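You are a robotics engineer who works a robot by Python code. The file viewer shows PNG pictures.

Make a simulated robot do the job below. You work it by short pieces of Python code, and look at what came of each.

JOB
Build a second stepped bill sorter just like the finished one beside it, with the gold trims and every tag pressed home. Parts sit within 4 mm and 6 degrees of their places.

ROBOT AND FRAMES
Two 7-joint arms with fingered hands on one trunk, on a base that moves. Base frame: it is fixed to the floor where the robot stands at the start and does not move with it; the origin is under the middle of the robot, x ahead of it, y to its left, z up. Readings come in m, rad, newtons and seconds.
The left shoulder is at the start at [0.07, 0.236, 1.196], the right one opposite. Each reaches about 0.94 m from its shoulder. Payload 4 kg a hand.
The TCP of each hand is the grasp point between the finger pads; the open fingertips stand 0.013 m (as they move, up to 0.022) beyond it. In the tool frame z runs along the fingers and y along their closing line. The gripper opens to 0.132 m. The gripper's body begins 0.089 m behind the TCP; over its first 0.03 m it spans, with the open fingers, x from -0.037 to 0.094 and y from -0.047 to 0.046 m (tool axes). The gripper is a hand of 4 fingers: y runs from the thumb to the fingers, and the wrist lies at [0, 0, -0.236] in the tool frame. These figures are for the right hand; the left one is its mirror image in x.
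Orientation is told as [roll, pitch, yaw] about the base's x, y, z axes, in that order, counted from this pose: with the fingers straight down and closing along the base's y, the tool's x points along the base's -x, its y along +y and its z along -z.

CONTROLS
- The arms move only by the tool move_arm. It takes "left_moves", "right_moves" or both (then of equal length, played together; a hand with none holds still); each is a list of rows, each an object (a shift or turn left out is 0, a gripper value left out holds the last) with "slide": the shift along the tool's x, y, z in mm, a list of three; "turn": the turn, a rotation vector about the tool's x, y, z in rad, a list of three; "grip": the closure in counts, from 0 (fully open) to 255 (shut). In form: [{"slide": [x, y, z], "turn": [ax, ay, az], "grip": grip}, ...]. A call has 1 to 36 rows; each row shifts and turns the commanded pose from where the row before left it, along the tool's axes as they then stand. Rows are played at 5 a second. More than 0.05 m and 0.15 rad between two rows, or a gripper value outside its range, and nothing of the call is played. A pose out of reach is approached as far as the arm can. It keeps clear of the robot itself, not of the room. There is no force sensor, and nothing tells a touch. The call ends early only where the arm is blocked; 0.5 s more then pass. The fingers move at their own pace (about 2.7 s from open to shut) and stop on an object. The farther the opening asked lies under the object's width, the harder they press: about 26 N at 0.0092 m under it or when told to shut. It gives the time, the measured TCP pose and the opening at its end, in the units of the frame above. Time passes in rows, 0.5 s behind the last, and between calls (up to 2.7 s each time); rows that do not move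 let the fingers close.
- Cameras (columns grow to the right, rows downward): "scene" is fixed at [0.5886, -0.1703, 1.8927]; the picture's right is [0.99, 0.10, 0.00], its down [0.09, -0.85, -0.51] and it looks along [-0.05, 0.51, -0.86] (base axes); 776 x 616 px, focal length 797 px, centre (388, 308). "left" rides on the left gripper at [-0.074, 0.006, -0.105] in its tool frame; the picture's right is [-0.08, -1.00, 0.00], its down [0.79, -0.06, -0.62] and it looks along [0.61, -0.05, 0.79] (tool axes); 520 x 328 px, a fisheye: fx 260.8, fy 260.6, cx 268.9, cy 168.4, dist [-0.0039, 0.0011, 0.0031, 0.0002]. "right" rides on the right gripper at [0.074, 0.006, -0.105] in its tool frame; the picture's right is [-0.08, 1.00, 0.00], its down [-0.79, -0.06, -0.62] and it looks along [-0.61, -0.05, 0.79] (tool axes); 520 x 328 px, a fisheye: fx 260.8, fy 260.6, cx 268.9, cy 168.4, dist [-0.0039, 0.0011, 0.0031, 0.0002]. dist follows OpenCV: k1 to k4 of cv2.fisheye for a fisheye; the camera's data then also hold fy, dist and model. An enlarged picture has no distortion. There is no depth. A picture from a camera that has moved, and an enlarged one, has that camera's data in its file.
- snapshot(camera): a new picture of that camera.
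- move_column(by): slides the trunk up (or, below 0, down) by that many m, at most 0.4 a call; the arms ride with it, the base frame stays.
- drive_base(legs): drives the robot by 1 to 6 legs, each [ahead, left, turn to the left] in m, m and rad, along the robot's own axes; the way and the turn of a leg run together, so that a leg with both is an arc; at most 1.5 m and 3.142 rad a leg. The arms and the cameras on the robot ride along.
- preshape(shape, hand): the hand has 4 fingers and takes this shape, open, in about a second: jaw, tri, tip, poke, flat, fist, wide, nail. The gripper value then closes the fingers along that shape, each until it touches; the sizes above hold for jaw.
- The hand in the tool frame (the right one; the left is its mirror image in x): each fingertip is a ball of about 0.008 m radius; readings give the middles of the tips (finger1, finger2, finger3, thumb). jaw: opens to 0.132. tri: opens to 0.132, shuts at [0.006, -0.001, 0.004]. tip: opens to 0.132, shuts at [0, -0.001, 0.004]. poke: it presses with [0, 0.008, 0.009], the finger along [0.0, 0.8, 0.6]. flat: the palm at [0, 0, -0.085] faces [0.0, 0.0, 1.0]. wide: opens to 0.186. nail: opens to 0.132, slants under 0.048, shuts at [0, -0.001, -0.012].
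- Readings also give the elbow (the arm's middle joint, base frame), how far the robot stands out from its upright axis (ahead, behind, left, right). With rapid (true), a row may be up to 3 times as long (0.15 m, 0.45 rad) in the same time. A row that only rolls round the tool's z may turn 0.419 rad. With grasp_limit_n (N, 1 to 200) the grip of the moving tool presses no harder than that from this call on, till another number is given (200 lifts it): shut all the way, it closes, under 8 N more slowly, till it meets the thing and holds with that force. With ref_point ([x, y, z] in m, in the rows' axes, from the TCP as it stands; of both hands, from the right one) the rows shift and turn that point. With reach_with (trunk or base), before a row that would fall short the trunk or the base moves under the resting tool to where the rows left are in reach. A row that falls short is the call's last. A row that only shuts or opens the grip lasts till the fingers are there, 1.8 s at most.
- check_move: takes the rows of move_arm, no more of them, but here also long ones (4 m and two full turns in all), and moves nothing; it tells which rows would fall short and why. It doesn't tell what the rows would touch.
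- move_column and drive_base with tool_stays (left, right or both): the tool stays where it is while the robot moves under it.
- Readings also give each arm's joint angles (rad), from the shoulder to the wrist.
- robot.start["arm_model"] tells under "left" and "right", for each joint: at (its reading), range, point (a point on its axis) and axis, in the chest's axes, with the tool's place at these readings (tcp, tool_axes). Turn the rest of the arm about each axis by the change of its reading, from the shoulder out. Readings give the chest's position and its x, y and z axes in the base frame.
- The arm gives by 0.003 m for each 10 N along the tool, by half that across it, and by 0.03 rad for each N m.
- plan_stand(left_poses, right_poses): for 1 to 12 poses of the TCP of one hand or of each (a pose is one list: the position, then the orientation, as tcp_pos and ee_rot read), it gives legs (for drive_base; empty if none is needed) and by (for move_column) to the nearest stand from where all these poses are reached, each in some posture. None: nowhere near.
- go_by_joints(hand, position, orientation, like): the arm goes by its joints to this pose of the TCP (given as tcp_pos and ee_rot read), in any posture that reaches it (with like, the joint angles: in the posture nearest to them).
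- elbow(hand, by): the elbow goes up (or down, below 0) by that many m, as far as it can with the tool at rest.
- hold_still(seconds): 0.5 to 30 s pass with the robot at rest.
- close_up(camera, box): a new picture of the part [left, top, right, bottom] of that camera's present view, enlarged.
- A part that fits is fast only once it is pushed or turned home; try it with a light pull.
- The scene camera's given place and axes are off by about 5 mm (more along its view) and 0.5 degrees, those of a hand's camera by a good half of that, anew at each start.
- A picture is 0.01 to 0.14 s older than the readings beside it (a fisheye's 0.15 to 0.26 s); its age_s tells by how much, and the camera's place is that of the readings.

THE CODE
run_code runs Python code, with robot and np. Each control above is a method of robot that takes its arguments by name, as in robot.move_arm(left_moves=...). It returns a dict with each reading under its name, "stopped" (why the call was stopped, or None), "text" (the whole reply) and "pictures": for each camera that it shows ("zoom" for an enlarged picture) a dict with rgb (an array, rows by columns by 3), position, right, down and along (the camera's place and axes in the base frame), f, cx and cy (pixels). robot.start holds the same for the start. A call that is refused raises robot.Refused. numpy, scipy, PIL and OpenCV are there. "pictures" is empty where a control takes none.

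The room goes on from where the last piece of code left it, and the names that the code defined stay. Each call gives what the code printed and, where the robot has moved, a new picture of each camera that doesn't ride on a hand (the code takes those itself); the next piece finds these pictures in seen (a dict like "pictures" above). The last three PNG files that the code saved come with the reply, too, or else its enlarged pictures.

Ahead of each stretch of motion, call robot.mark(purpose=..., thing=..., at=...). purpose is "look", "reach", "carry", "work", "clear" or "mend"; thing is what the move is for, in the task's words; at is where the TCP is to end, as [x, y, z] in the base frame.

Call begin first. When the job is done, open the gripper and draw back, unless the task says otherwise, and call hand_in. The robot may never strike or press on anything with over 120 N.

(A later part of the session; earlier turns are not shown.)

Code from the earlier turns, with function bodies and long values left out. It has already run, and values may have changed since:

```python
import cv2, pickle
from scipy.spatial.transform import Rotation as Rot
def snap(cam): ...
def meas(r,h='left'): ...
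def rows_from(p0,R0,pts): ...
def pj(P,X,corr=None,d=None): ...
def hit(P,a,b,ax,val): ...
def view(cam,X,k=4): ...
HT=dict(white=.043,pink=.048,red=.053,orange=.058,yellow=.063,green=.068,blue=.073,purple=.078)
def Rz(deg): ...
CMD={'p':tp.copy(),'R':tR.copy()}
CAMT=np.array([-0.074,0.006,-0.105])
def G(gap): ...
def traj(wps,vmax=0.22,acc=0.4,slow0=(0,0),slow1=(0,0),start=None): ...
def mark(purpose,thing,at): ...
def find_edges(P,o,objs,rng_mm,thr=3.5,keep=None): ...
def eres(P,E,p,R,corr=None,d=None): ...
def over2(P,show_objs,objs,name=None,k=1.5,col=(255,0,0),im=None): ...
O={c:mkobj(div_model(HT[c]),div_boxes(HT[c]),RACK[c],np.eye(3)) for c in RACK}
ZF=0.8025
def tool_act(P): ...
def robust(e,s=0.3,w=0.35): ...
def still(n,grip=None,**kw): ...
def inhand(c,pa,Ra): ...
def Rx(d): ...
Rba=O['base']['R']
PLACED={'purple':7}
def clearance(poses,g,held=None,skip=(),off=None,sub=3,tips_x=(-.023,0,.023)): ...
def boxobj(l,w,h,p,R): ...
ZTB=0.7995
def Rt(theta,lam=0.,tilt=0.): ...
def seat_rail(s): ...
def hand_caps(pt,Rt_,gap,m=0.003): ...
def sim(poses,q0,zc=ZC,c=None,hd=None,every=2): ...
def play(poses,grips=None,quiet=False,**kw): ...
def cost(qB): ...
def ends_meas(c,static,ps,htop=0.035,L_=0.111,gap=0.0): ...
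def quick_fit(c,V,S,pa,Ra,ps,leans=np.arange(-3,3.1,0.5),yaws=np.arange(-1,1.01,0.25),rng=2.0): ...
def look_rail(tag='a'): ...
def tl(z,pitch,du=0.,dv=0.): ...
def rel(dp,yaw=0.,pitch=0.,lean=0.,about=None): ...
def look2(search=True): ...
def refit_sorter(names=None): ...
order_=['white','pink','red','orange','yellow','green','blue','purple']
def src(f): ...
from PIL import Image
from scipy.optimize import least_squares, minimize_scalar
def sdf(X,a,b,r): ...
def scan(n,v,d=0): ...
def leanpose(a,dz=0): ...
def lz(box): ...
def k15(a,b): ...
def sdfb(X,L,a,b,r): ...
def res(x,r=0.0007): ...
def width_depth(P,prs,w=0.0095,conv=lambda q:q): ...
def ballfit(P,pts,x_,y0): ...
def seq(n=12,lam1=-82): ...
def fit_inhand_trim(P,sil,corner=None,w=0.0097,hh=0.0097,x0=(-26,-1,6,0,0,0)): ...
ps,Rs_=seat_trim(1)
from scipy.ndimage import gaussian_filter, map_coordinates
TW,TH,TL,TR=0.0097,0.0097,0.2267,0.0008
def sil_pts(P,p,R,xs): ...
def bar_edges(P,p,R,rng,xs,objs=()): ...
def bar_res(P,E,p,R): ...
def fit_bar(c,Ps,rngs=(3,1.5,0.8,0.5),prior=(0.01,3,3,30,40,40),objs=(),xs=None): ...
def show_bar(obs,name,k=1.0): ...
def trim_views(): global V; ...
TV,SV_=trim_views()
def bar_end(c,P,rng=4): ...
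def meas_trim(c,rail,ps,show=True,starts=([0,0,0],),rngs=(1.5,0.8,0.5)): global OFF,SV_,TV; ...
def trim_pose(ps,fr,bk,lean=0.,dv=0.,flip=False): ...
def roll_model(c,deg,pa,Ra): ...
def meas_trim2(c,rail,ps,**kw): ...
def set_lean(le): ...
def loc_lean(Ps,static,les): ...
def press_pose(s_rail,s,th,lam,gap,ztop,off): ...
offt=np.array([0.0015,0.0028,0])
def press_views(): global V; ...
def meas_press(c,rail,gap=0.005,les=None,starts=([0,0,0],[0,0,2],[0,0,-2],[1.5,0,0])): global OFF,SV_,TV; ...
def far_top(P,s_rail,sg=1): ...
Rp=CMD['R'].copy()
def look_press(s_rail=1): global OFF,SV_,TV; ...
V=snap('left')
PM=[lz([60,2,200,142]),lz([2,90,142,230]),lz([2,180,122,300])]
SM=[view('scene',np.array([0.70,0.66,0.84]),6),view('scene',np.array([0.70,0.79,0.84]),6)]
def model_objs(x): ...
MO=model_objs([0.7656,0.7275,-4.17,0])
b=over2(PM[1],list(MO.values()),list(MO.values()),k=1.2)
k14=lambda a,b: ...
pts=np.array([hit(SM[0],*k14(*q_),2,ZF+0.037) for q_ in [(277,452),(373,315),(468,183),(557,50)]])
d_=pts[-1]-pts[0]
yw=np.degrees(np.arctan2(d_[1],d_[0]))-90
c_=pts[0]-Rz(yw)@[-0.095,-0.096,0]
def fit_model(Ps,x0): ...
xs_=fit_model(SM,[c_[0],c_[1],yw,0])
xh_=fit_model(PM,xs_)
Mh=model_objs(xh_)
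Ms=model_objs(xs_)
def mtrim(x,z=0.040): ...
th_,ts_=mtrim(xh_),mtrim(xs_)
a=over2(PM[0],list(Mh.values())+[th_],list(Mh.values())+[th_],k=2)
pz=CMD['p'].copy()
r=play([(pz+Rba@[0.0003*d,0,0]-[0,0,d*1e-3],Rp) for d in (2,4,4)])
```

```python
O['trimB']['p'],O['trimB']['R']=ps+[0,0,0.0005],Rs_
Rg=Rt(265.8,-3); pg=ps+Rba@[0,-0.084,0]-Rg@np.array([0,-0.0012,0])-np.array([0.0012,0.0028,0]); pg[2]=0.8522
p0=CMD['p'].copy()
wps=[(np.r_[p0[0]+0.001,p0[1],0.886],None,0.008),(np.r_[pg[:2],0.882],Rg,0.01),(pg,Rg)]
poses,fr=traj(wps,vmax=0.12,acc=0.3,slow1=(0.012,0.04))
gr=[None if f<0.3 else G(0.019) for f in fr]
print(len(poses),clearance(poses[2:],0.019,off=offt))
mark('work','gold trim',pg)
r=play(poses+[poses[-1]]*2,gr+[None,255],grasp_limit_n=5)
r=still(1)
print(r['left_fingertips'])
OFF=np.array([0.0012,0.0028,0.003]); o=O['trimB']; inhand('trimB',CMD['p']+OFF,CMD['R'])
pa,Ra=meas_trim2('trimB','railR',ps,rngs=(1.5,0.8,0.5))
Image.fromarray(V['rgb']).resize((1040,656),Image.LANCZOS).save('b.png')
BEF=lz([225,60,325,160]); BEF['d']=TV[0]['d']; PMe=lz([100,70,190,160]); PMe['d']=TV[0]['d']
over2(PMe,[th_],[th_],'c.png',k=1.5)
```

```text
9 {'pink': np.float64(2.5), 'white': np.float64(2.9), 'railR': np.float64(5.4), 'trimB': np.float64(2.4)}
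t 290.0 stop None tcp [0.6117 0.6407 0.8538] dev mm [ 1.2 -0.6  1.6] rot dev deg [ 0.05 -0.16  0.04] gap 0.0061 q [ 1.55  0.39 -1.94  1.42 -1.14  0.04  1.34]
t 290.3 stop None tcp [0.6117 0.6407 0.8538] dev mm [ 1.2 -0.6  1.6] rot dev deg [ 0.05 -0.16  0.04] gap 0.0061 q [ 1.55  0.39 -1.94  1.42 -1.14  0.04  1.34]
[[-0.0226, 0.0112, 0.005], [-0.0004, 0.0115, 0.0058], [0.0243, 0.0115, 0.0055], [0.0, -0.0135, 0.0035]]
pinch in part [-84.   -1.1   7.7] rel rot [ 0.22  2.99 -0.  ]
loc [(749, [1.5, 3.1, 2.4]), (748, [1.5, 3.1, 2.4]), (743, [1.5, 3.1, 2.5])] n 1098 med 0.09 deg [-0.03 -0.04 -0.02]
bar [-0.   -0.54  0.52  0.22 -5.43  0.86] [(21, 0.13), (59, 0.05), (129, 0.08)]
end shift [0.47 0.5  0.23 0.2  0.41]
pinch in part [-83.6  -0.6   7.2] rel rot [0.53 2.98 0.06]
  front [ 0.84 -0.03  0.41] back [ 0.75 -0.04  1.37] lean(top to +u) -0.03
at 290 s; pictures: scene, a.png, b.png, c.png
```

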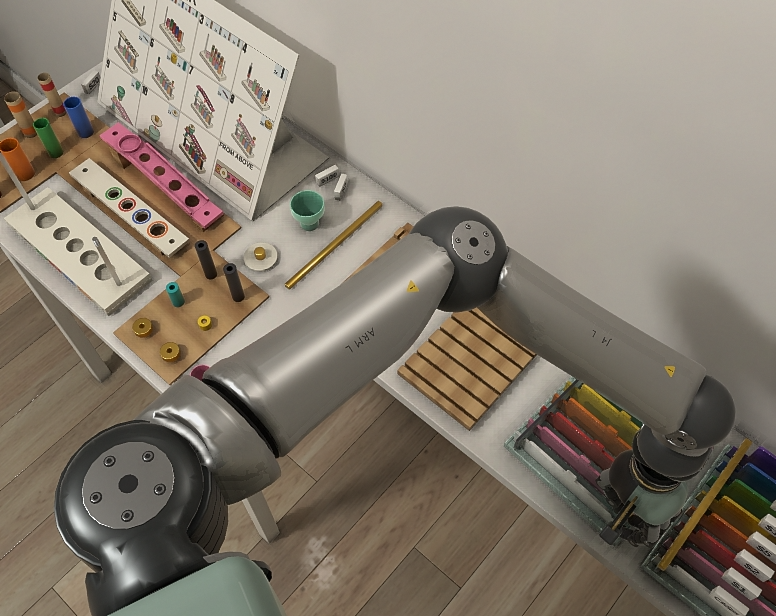

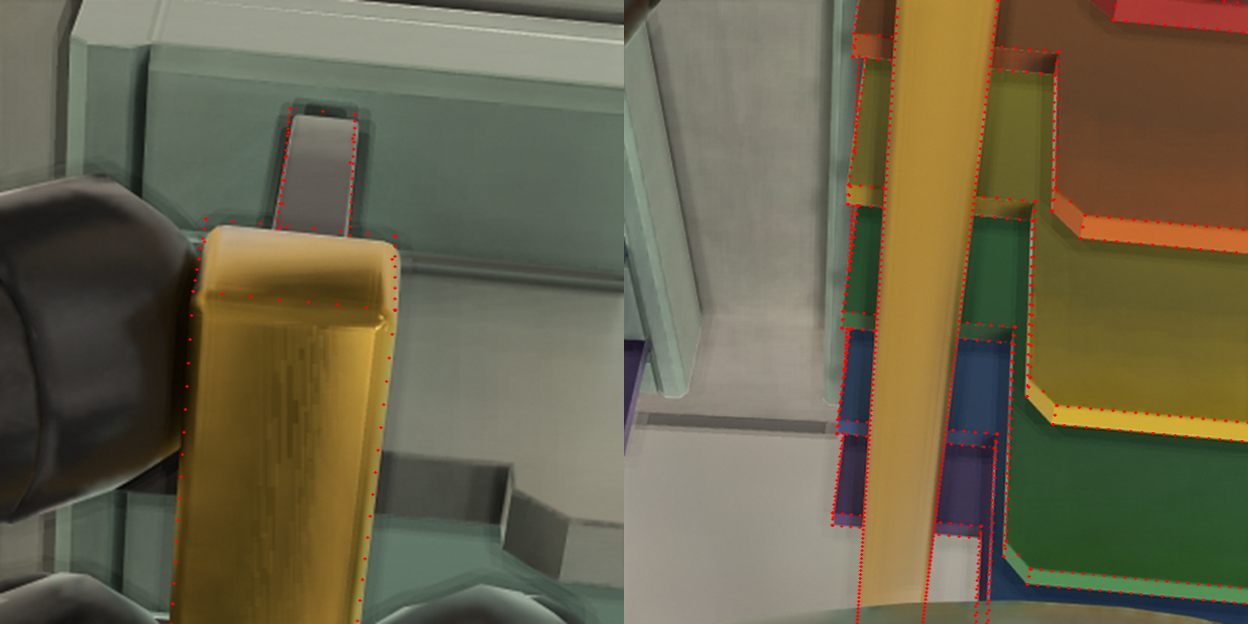

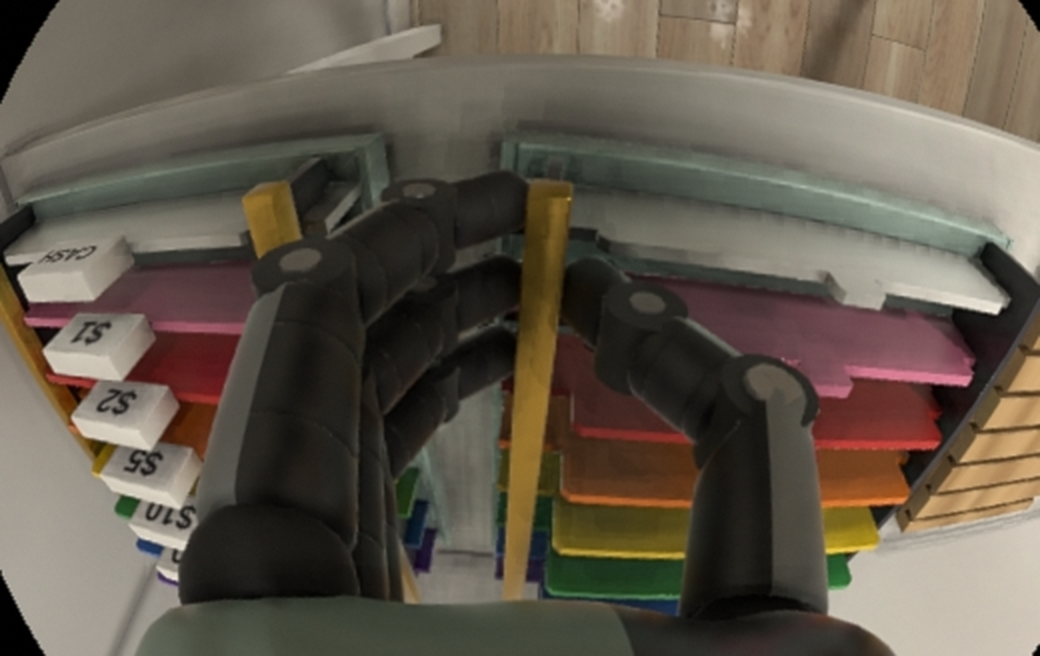

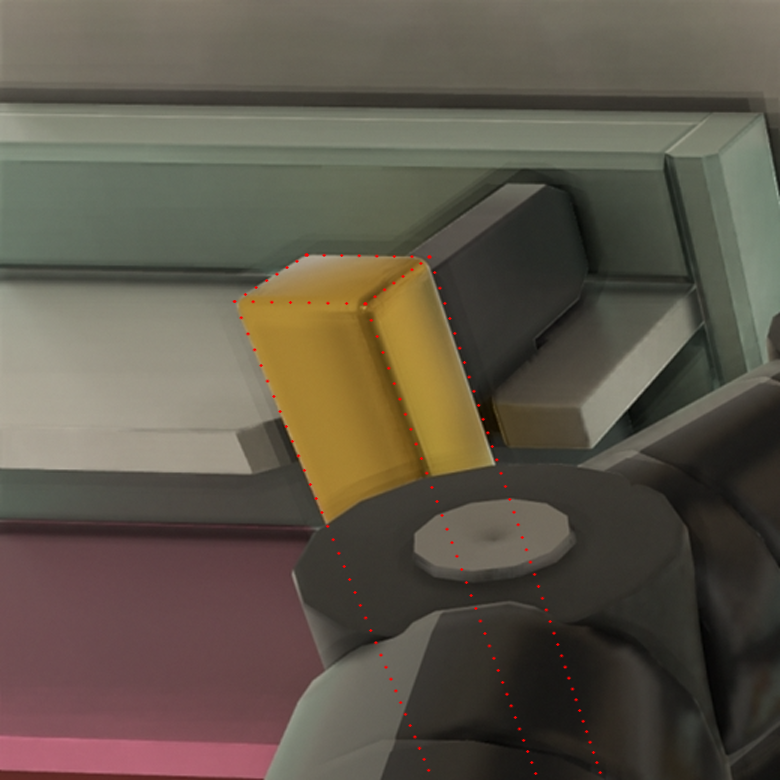

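```python
pz=CMD['p'].copy(); Rp=CMD['R'].copy()
mark('work','gold trim',pz+[0,0,0.004])
r=play([(pz+[0,0,d*1e-3],Rp) for d in (2,4,4)])
pa,Ra=meas_trim2('trimB','railR',ps,rngs=(2.5,1.5,0.8,0.5))
AFT=lz([225,60,325,160]); Image.fromarray(np.hstack([BEF['rgb'],AFT['rgb']])).save('b.png')
```

```text
t 291.2 stop None tcp [0.611  0.6411 0.8567] dev mm [ 0.5 -0.2  0.5] rot dev deg [ 0.05 -0.16  0.04] gap 0.0061 q [ 1.55  0.39 -1.94  1.42 -1.15  0.05  1.35]
loc [(734, [1.6, 3.6, 1.1]), (732, [1.6, 3.6, 1.1]), (725, [1.5, 3.5, 1.2])] n 1077 med 0.09 deg [-0.05 -0.06 -0.04]
bar [-0.   -0.03 -0.4   0.01  9.86  0.85] [(21, 0.14), (59, 0.06), (133, 0.09)]
end shift [-0.25 -0.13 -0.25 -0.19 -0.28]
pinch in part [-83.8  -0.6   7.6] rel rot [-0.03  3.02  0.08]
  front [0.9  0.59 2.82] back [0.68 0.57 1.81] lean(top to +u) -0.05
at 291 s; pictures: scene, a.png, b.png
```

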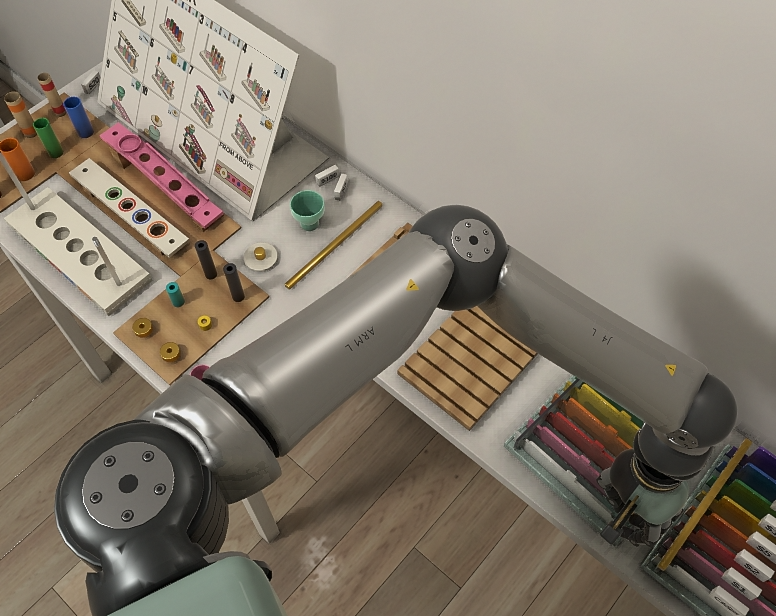

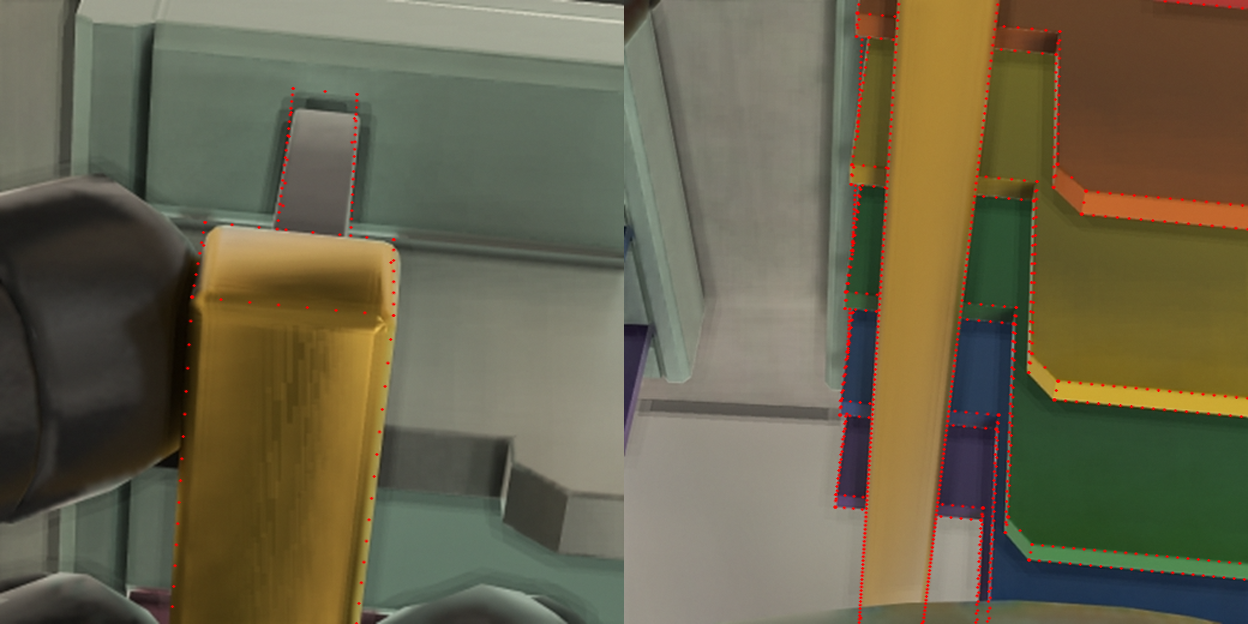

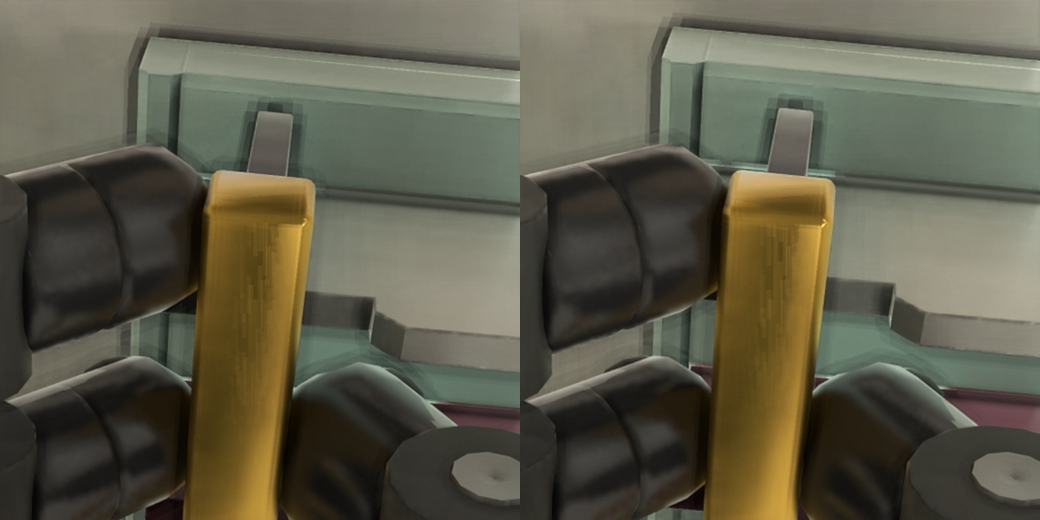

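```python
pd=pz+Rba@[-0.0003,-0.0002,0]
mark('work','gold trim',pd)
r=play([(pd+[0,0,0.0015],Rp),(pd-[0,0,0.001],Rp),(pd-[0,0,0.0015],Rp)])
mark('clear','gold trim',pd+[0,0,0.05])
poses,fr=traj([(pd+[0,0,0.032],None,0.015),(np.array([0.585,0.63,0.905]),None)],vmax=0.15,acc=0.35,start=(pd,Rp))
r=play([(pd-[0,0,0.001],Rp)]*2+poses,[G(0.018)]*2+[None]*len(poses))
r=robot.preshape(shape='nail',hand='left'); CMD['last']=r; print(r['left_fingertips'],r['left_finger_gap'],meas(r)[0]-CMD['p'])
for k in ('trimA','holder','funnel','lid','tray','tube1','tube2','cup'): print(k,np.round(O[k]['p'],4),np.round(Rot.from_matrix(O[k]['R']).as_euler('xyz',degrees=True),1),[(np.round(a,3).tolist(),np.round(b,3).tolist()) for a,b in O[k]['boxes']])
SA=view('scene',np.array([-0.03,0.68,0.81]),4); over2(SA,[O['trimA']],[O['trimA']],'a.png',k=1.4)
```

```text
t 291.9 stop None tcp [0.6105 0.6397 0.853 ] dev mm [ 0.3 -1.4  2.3] rot dev deg [ 0.16 -0.16  0.04] gap 0.0061 q [ 1.54  0.39 -1.94  1.42 -1.14  0.04  1.34]
t 294.6 stop None tcp [0.5856 0.6288 0.906 ] dev mm [ 0.6 -1.2  1. ] rot dev deg [ 0.16 -0.16  0.04] gap 0.0173 q [ 1.64  0.5  -1.91  1.6  -1.21  0.06  1.41]
[[-0.0233, 0.093, -0.0053], [-0.0001, 0.0732, 0.0048], [0.0228, 0.0936, -0.0046], [-0.0007, -0.0709, 0.0049]] 0.1243 [ 0.0007 -0.0015  0.0008]
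trimA [-0.0025  0.7252  0.7995] [-0.  -0.  90.1] [([-0.113, -0.004, 0.0], [0.113, 0.004, 0.01])]
holder [0.0889 0.7263 0.8025] [0. 0. 0.] [([-0.032, -0.113, -0.003], [0.032, 0.113, 0.0]), ([-0.028, -0.092, 0.0], [-0.019, -0.074, 0.011]), ([-0.028, 0.074, 0.0], [-0.019, 0.092, 0.011]), ([0.007, -0.092, 0.0], [0.015, -0.074, 0.011]), ([0.007, 0.074, 0.0], [0.015, 0.092, 0.011]), ([-0.015, -0.092, 0.0], [-0.007, -0.074, 0.011]), ([-0.015, 0.074, 0.0], [-0.007, 0.092, 0.011]), ([0.019, -0.092, 0.0], [0.028, -0.074, 0.011]), ([0.019, 0.074, 0.0], [0.028, 0.092, 0.011])]
funnel [-0.0605  0.727   0.7995] [0. 0. 0.] [([-0.029, -0.006, 0.0], [0.029, 0.006, 0.061]), ([-0.026, -0.014, 0.0], [0.026, 0.014, 0.061]), ([-0.021, -0.021, 0.0], [0.021, 0.021, 0.061]), ([-0.014, -0.026, 0.0], [0.014, 0.026, 0.061]), ([-0.006, -0.029, 0.0], [0.006, 0.029, 0.061])]
lid [-0.073   0.625   0.7995] [0. 0. 0.] [([-0.027, -0.006, 0.0], [0.027, 0.006, 0.012]), ([-0.025, -0.013, 0.0], [0.025, 0.013, 0.012]), ([-0.02, -0.02, 0.0], [0.02, 0.02, 0.012]), ([-0.013, -0.025, 0.0], [0.013, 0.025, 0.012]), ([-0.006, -0.027, 0.0], [0.006, 0.027, 0.012])]
tray [0.     0.     0.7995] [0. 0. 0.] [([-0.145, 0.375, 0.0], [-0.009, 0.585, 0.004])]
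tube1 [-0.0447  0.5466  0.7995] [0. 0. 0.] [([-0.009, -0.002, 0.0], [0.009, 0.002, 0.087]), ([-0.008, -0.004, 0.0], [0.008, 0.004, 0.087]), ([-0.006, -0.006, 0.0], [0.006, 0.006, 0.087]), ([-0.004, -0.008, 0.0], [0.004, 0.008, 0.087]), ([-0.002, -0.009, 0.0], [0.002, 0.009, 0.087])]
tube2 [-0.113   0.5466  0.7995] [0. 0. 0.] [([-0.009, -0.002, 0.0], [0.009, 0.002, 0.087]), ([-0.008, -0.004, 0.0], [0.008, 0.004, 0.087]), ([-0.006, -0.006, 0.0], [0.006, 0.006, 0.087]), ([-0.004, -0.008, 0.0], [0.004, 0.008, 0.087]), ([-0.002, -0.009, 0.0], [0.002, 0.009, 0.087])]
cup [0.036  0.414  0.7995] [0. 0. 0.] [([-0.016, -0.003, 0.0], [0.016, 0.003, 0.055]), ([-0.014, -0.008, 0.0], [0.014, 0.008, 0.055]), ([-0.011, -0.011, 0.0], [0.011, 0.011, 0.055]), ([-0.008, -0.014, 0.0], [0.008, 0.014, 0.055]), ([-0.003, -0.016, 0.0], [0.003, 0.016, 0.055])]
at 296 s; pictures: scene, a.png
```

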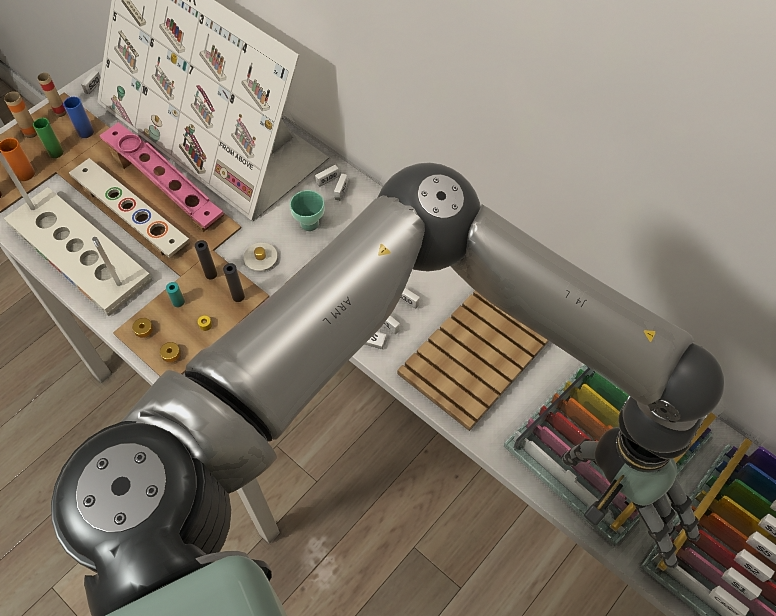

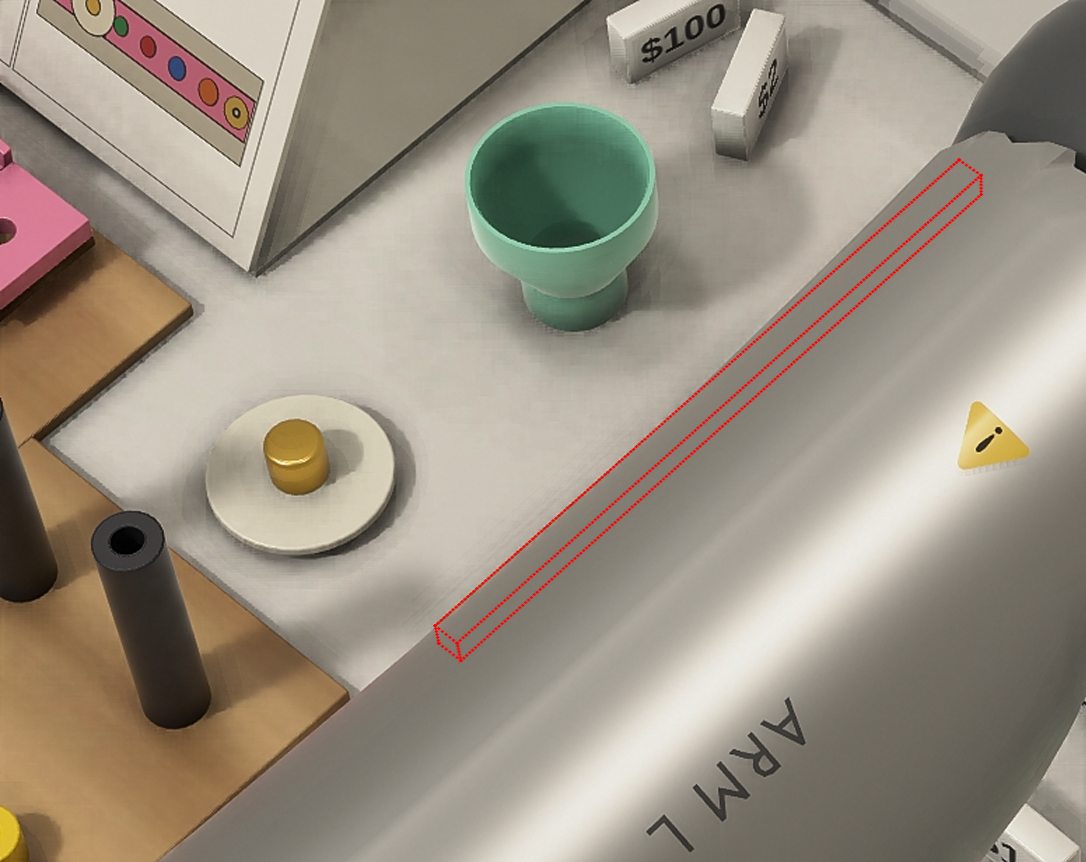

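```python
tA=boxobj(TL,TW,TH,O['trimA']['p'],O['trimA']['R']); tA['piv']=np.array([-0.084,0,0.005]); O['trimA']=tA
Rg=Rt(270.1,-4); OFF=np.array([0.0015,0.002,0.003])
ph=tA['p']+tA['R']@[-0.084,0,0]-OFF; ph[2]=0.832
wps=[(np.array([0.35,0.625,0.905]),None,0.1),(np.array([ph[0]+0.03,ph[1],0.885]),Rg,0.04),(ph,Rg)]
poses,fr=traj(wps,vmax=0.24,acc=0.4,slow1=(0.015,0.06))
print(len(poses),clearance(poses,0.02),clearance(poses[:5],0.13))
q=np.array(CMD['last']['left_joint angles']); sim(poses,q,every=4)
chk=robot.check_move(left_moves=rows_from(CMD['p'],CMD['R'],[(p,R,None) for p,R in poses]))['text']; print(chk[:300])
if 'every row' in chk:
    mark('reach','gold trim',ph-[0,0,0.033])
    r=play(poses+[poses[-1]],[G(0.021)]*(len(poses)+1))
    print(r['left_fingertips'])
    V=snap('left'); Image.fromarray(V['rgb']).resize((1040,656),Image.LANCZOS).save('a.png')
    Z2=view('scene',ps,5); Image.fromarray(Z2['rgb']).save('b.png')
```

```text
17 {} {}
0 [0.578 0.63  0.905] err 0.000 marg 0.36 [ 1.72  0.48 -2.04  1.61 -1.11  0.13  1.43] elbow [0.31 0.56 1.33]
4 [0.425 0.627 0.905] err 0.000 marg 0.30 [ 1.73  0.9  -2.03  1.85 -1.17  0.02  1.23] elbow [0.16 0.52 1.32]
8 [0.24  0.63  0.898] err 0.000 marg 0.19 [ 1.56  1.37 -1.82  1.82 -1.28 -0.02  0.77] elbow [0.04 0.42 1.28]
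12 [0.055 0.638 0.886] err 0.000 marg 0.21 [ 0.73  1.56 -1.03  1.45 -1.26  0.1   0.26] elbow [0.   0.37 1.28]
16 [-0.004  0.639  0.832] err 0.000 marg 0.35 [ 0.91  1.5  -1.37  1.19 -1.12  0.2   0.09] elbow [0.01 0.38 1.26]
every row is in reach
left fingertips at the last pose, as now bent (base frame): [[0.432, 0.447, 0.846], [0.428, 0.478, 0.832], [0.459, 0.485, 0.846], [0.309, 0.563, 0.823]]
t 300.3 stop None tcp [-0.0028  0.6381  0.8301] dev mm [ 1.  -1.  -1.9] rot dev deg [0.23 0.05 0.04] gap 0.0212 q [ 1.51  1.52 -2.04  1.24 -1.05  0.23  0.15]
[[-0.0234, 0.1025, -0.0132], [0.0001, 0.0172, -0.011], [0.0229, 0.1017, -0.0103], [-0.0008, -0.0202, -0.0128]]
at 300 s; pictures: scene, a.png, b.png
```

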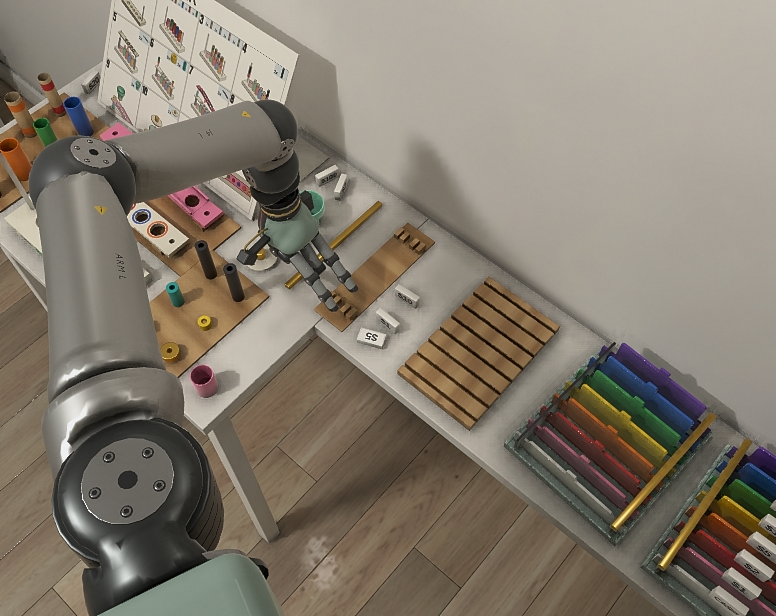

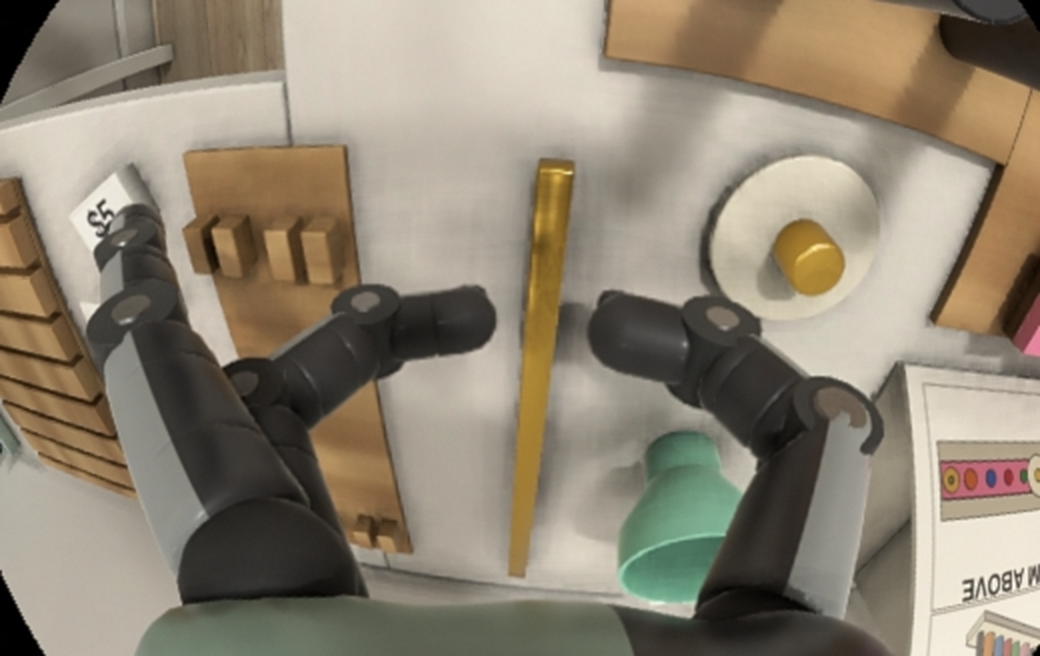

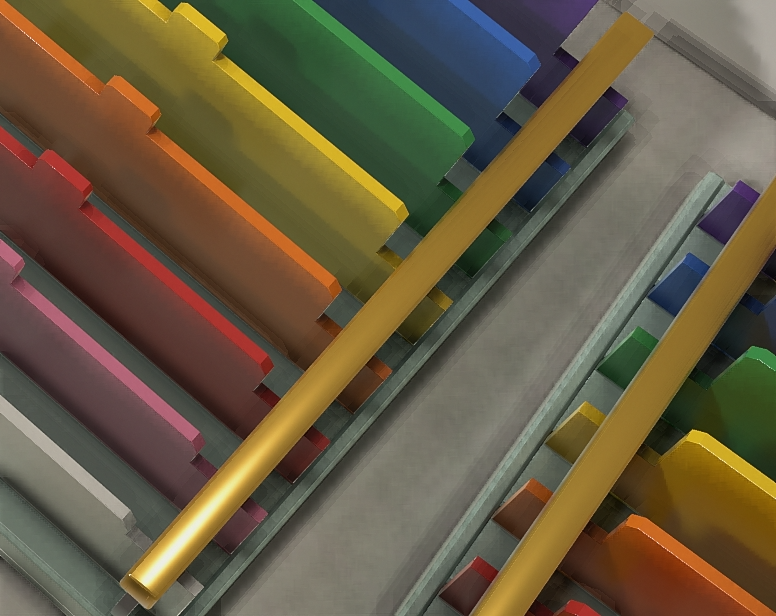

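```python
SVs=refit_sorter()
def ends_scene(c0,R,tag):
    out=[]
    for sg in (-1,1):
        P=view('scene',c0+R@[0,sg*0.105,0.045],8)
        P['sm']=gaussian_filter(np.sqrt(P['rgb'].astype(np.float32)/255+0.02)*255,(0.9,0.9,0))
        zs=0.0497 if sg>0 else 0.0402; ds=np.arange(0.109,0.118,0.00002); e=[]
        for y in (-0.002,0,0.002):
            X=c0+np.c_[np.full(len(ds),y),sg*ds,np.full(len(ds),zs)]@R.T; q=pj(P,X)
            pr=np.stack([map_coordinates(P['sm'][...,k],[q[:,1],q[:,0]],order=1,mode='nearest') for k in range(3)],-1)
            ch=(pr[:,0]-pr[:,2])/(pr.sum(1)/3+20); g=-(ch[10:]-ch[:-10]); e.append(ds[g.argmax()+5])
        out.append(sg*np.median(e)*1e3)
    print(tag,np.round(out,2),'length %.2f'%(out[1]-out[0]))
ends_scene(seat_rail(1)[0],Rba,'mine')
Rm=Rz(xs_[2]); ends_scene(np.array([xs_[0],xs_[1],ZF])+Rm@[-0.084,0,0],Rm,'model L')
V=snap('left'); TV=[lz([235,65,321,151]),lz([226,135,312,221]),lz([218,212,304,298])]
for P in TV: P['d']=np.r_[P['Rs'].T@(CMD['p']+np.array([0.002,0.002,0.0])+CMD['R']@CAMT-P['C']),np.zeros(3)]
pa,Ra=tool_act(TV[0]); tA0=(tA['p'].copy(),tA['R'].copy())
obs=fit_bar('trimA',TV,rngs=(3,1.5,0.8,0.5),prior=(0.01,3,3,0.1,10,40)); bar_end('trimA',TV[0]); print('trim - model',np.round((tA['p']-tA0[0])*1e3,2),np.round(Rot.from_matrix(tA['R']).as_euler('xyz',degrees=True),2))
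show_bar(obs,'a.png')
PN=lz([205,120,335,200]); Image.fromarray(cv2.resize(PN['rgb'],None,fx=2,fy=2,interpolation=cv2.INTER_CUBIC)).save('b.png')
```

```text
white in slot [-0.17 -0.05  0.02] [-0.66 -0.01  0.06]
pink in slot [-0.12 -0.03  0.02] [-0.62 -0.02  0.04]
red in slot [-0.16 -0.01  0.03] [-0.48 -0.03  0.05]
orange in slot [-0.16  0.01  0.04] [-0.47 -0.04  0.05]
yellow in slot [-0.08  0.02  0.05] [-0.44 -0.04  0.04]
green in slot [-0.27  0.04  0.02] [-0.41 -0.01  0.07]
blue in slot [-0.15  0.    0.03] [-0.41 -0.02  0.05]
purple in slot [-0.22  0.01  0.02] [-0.41 -0.01  0.04]
mine [-112.24  115.3 ] length 227.54
model L [-112.78  114.7 ] length 227.48
bar [-0.    0.7   0.   -0.    4.62  3.17] [(40, 0.1), (75, 0.03), (125, 0.06)]
end shift [-1.27 -1.27 -1.27 -1.3  -1.24]
trim - model [-0.97  1.24 -0.39] [ 0.    0.26 90.32]
at 300 s; pictures: a.png, b.png
```

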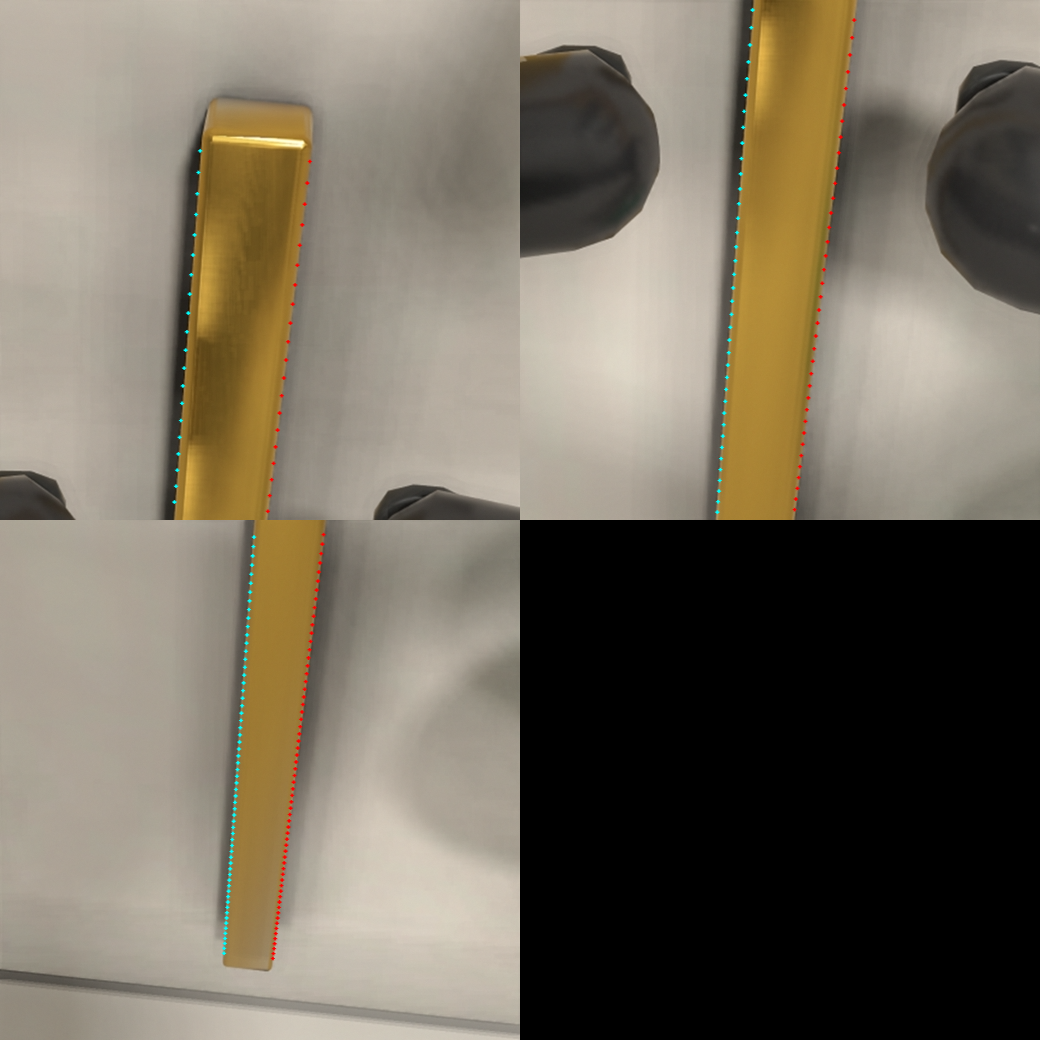

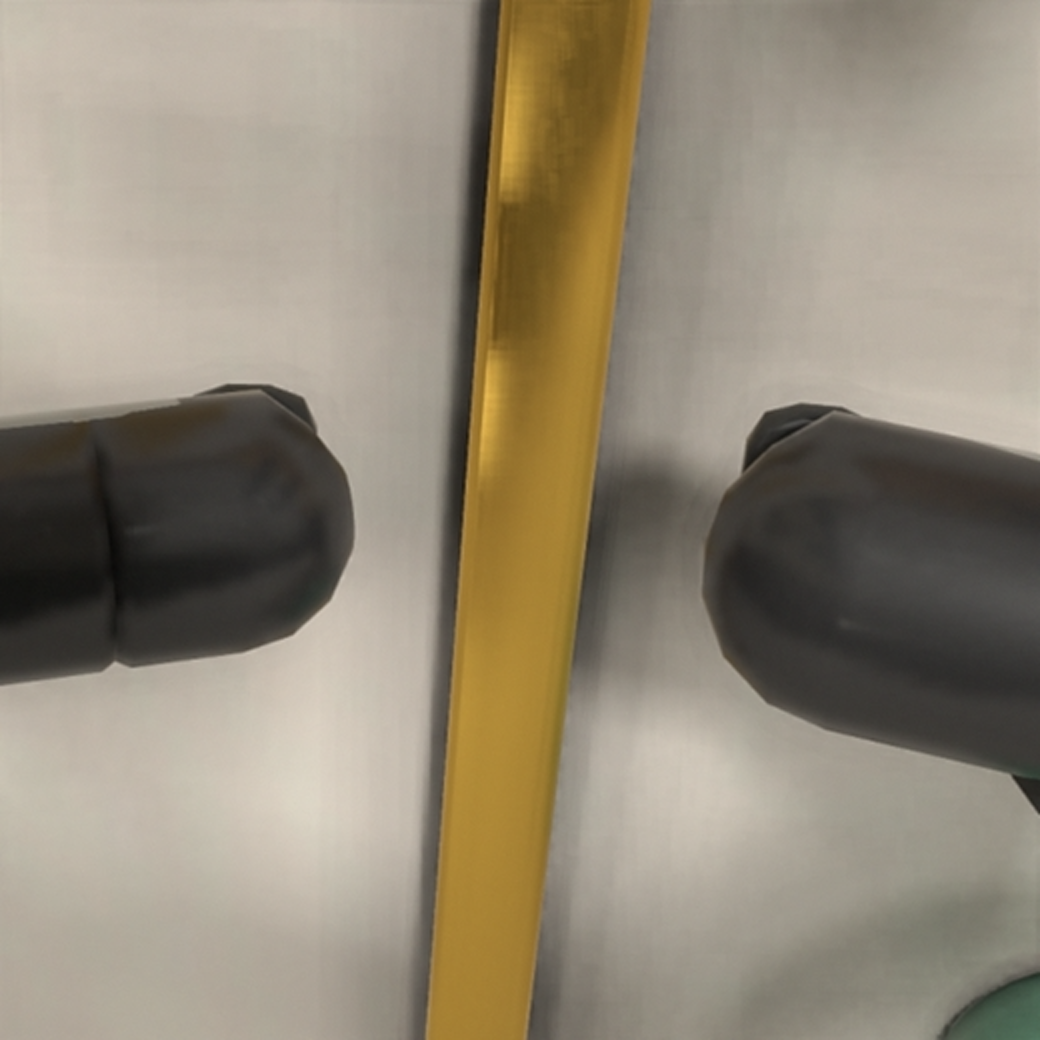

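```python
DIV0={k:(O[k]['p'].copy(),O[k]['R'].copy()) for k in order_+['railL','railR']}
tA['p'][2]=ZTB; tA['R']=Rz(90.3)
Rg=Rt(270.3,-2.5); pinw=tA['p']+tA['R']@[-0.084,0,0.008]
pg=pinw-Rg@np.array([0,-0.0012,-0.011])-(pa-CMD['p']); pg[2]=0.7985; print(pg,CMD['p'])
poses,_=traj([(pg+[0,0,0.018],Rg,0.004),(pg,Rg)],vmax=0.05,slow1=(0.006,0.02))
mark('reach','gold trim',pg)
r=play(poses+[poses[-1]]*2,[None]*(len(poses)+1)+[255],grasp_limit_n=8)
r=still(1); print(r['left_fingertips'])
V=snap('left'); Image.fromarray(V['rgb']).resize((1040,656),Image.LANCZOS).save('a.png')
PN=lz([225,85,325,195]); Image.fromarray(cv2.resize(PN['rgb'],None,fx=2,fy=2,interpolation=cv2.INTER_CUBIC)).save('b.png')
```

```text
[-0.0033  0.6402  0.7985] [-0.0038  0.6392  0.832 ]
t 303.2 stop None tcp [-0.0001  0.6401  0.7986] dev mm [ 3.1 -0.1  0.1] rot dev deg [ 0.12 -0.65 -0.11] gap 0.0067 q [ 1.42  1.46 -2.07  1.2  -0.93  0.26  0.2 ]
t 303.5 stop None tcp [-0.0004  0.6405  0.8   ] dev mm [2.8 0.3 1.5] rot dev deg [ 0.12 -0.88 -0.28] gap 0.006 q [ 1.42  1.46 -2.07  1.2  -0.93  0.26  0.2 ]
[[-0.0224, 0.0936, -0.0056], [0.0003, 0.0092, -0.0112], [0.0231, 0.0939, -0.0053], [0.0001, -0.0143, -0.0132]]
at 304 s; pictures: scene, a.png, b.png
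```

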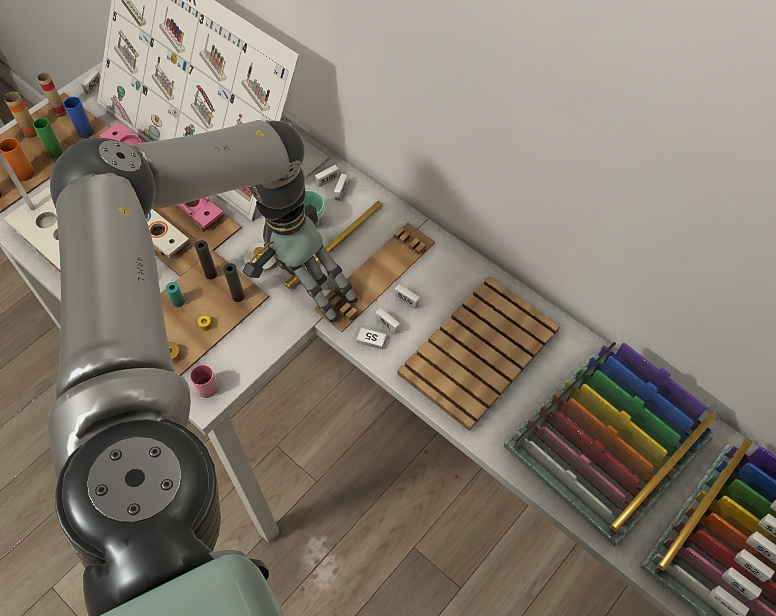

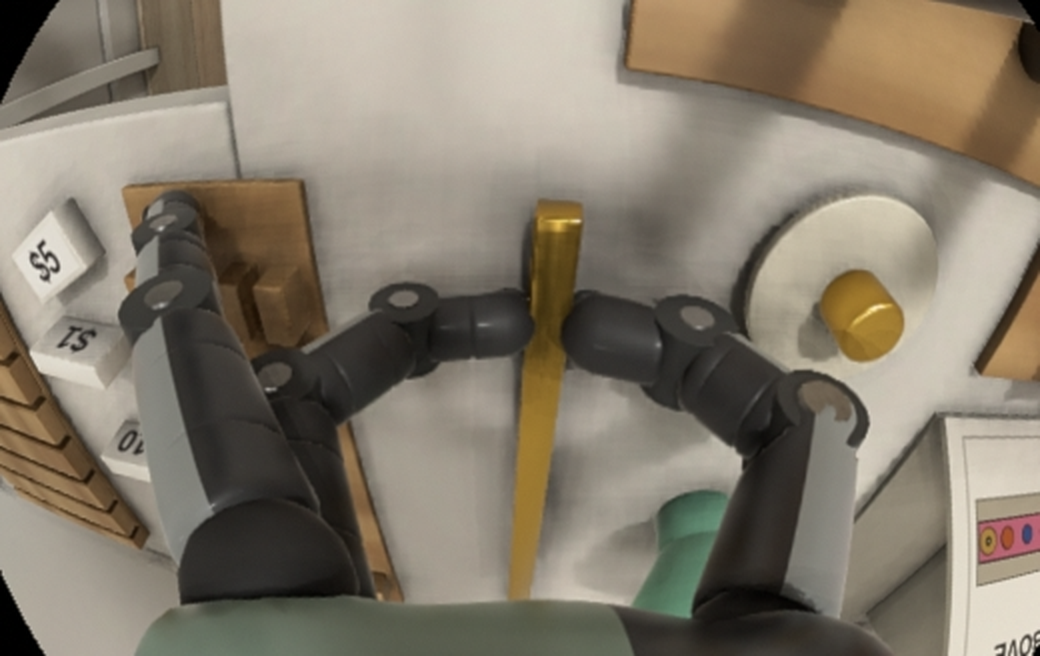

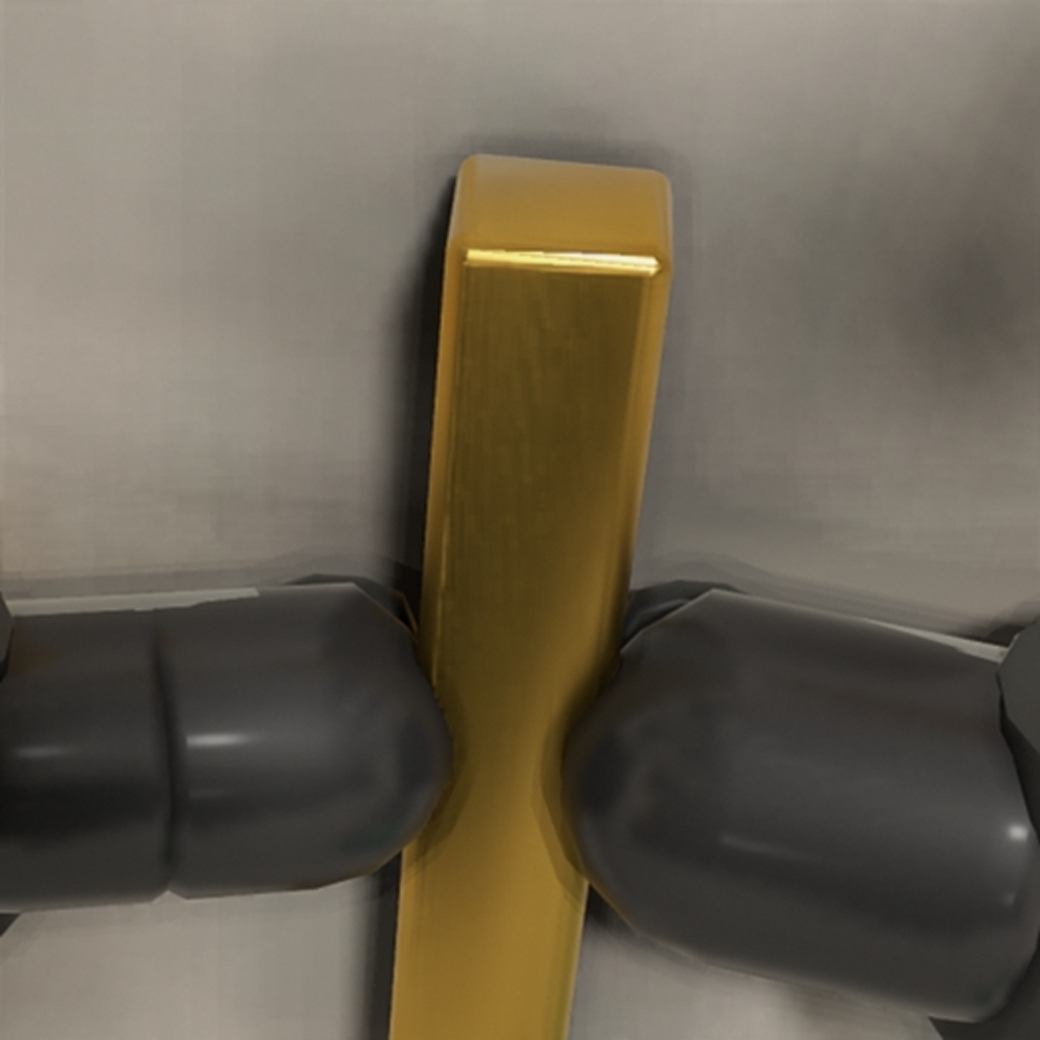

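```python
pz=CMD['p'].copy(); Rp=CMD['R'].copy()
mark('carry','gold trim',pz+[0,0,0.018])
r=play([(pz+[0,0,d*1e-3],Rp) for d in (4,11,18,18)]); print(r['left_fingertips'])
V=snap('left'); Image.fromarray(V['rgb']).resize((1040,656),Image.LANCZOS).save('a.png')
PN=lz([225,85,325,195]); Image.fromarray(cv2.resize(PN['rgb'],None,fx=2,fy=2,interpolation=cv2.INTER_CUBIC)).save('b.png')
Z2=view('scene',np.array([0,0.72,0.81]),4); Image.fromarray(Z2['rgb']).save('c.png')
```

```text
t 304.7 stop None tcp [-0.0024  0.6384  0.8165] dev mm [ 0.9 -1.8  0. ] rot dev deg [ 0.11 -0.08 -0.22] gap 0.0058 q [ 1.46  1.49 -2.04  1.24 -1.    0.22  0.18]
[[-0.0238, 0.0881, -0.001], [0.0003, 0.0092, -0.0112], [0.0231, 0.0875, -0.0009], [0.0001, -0.0143, -0.0132]]
at 305 s; pictures: scene, a.png, b.png, c.png
```

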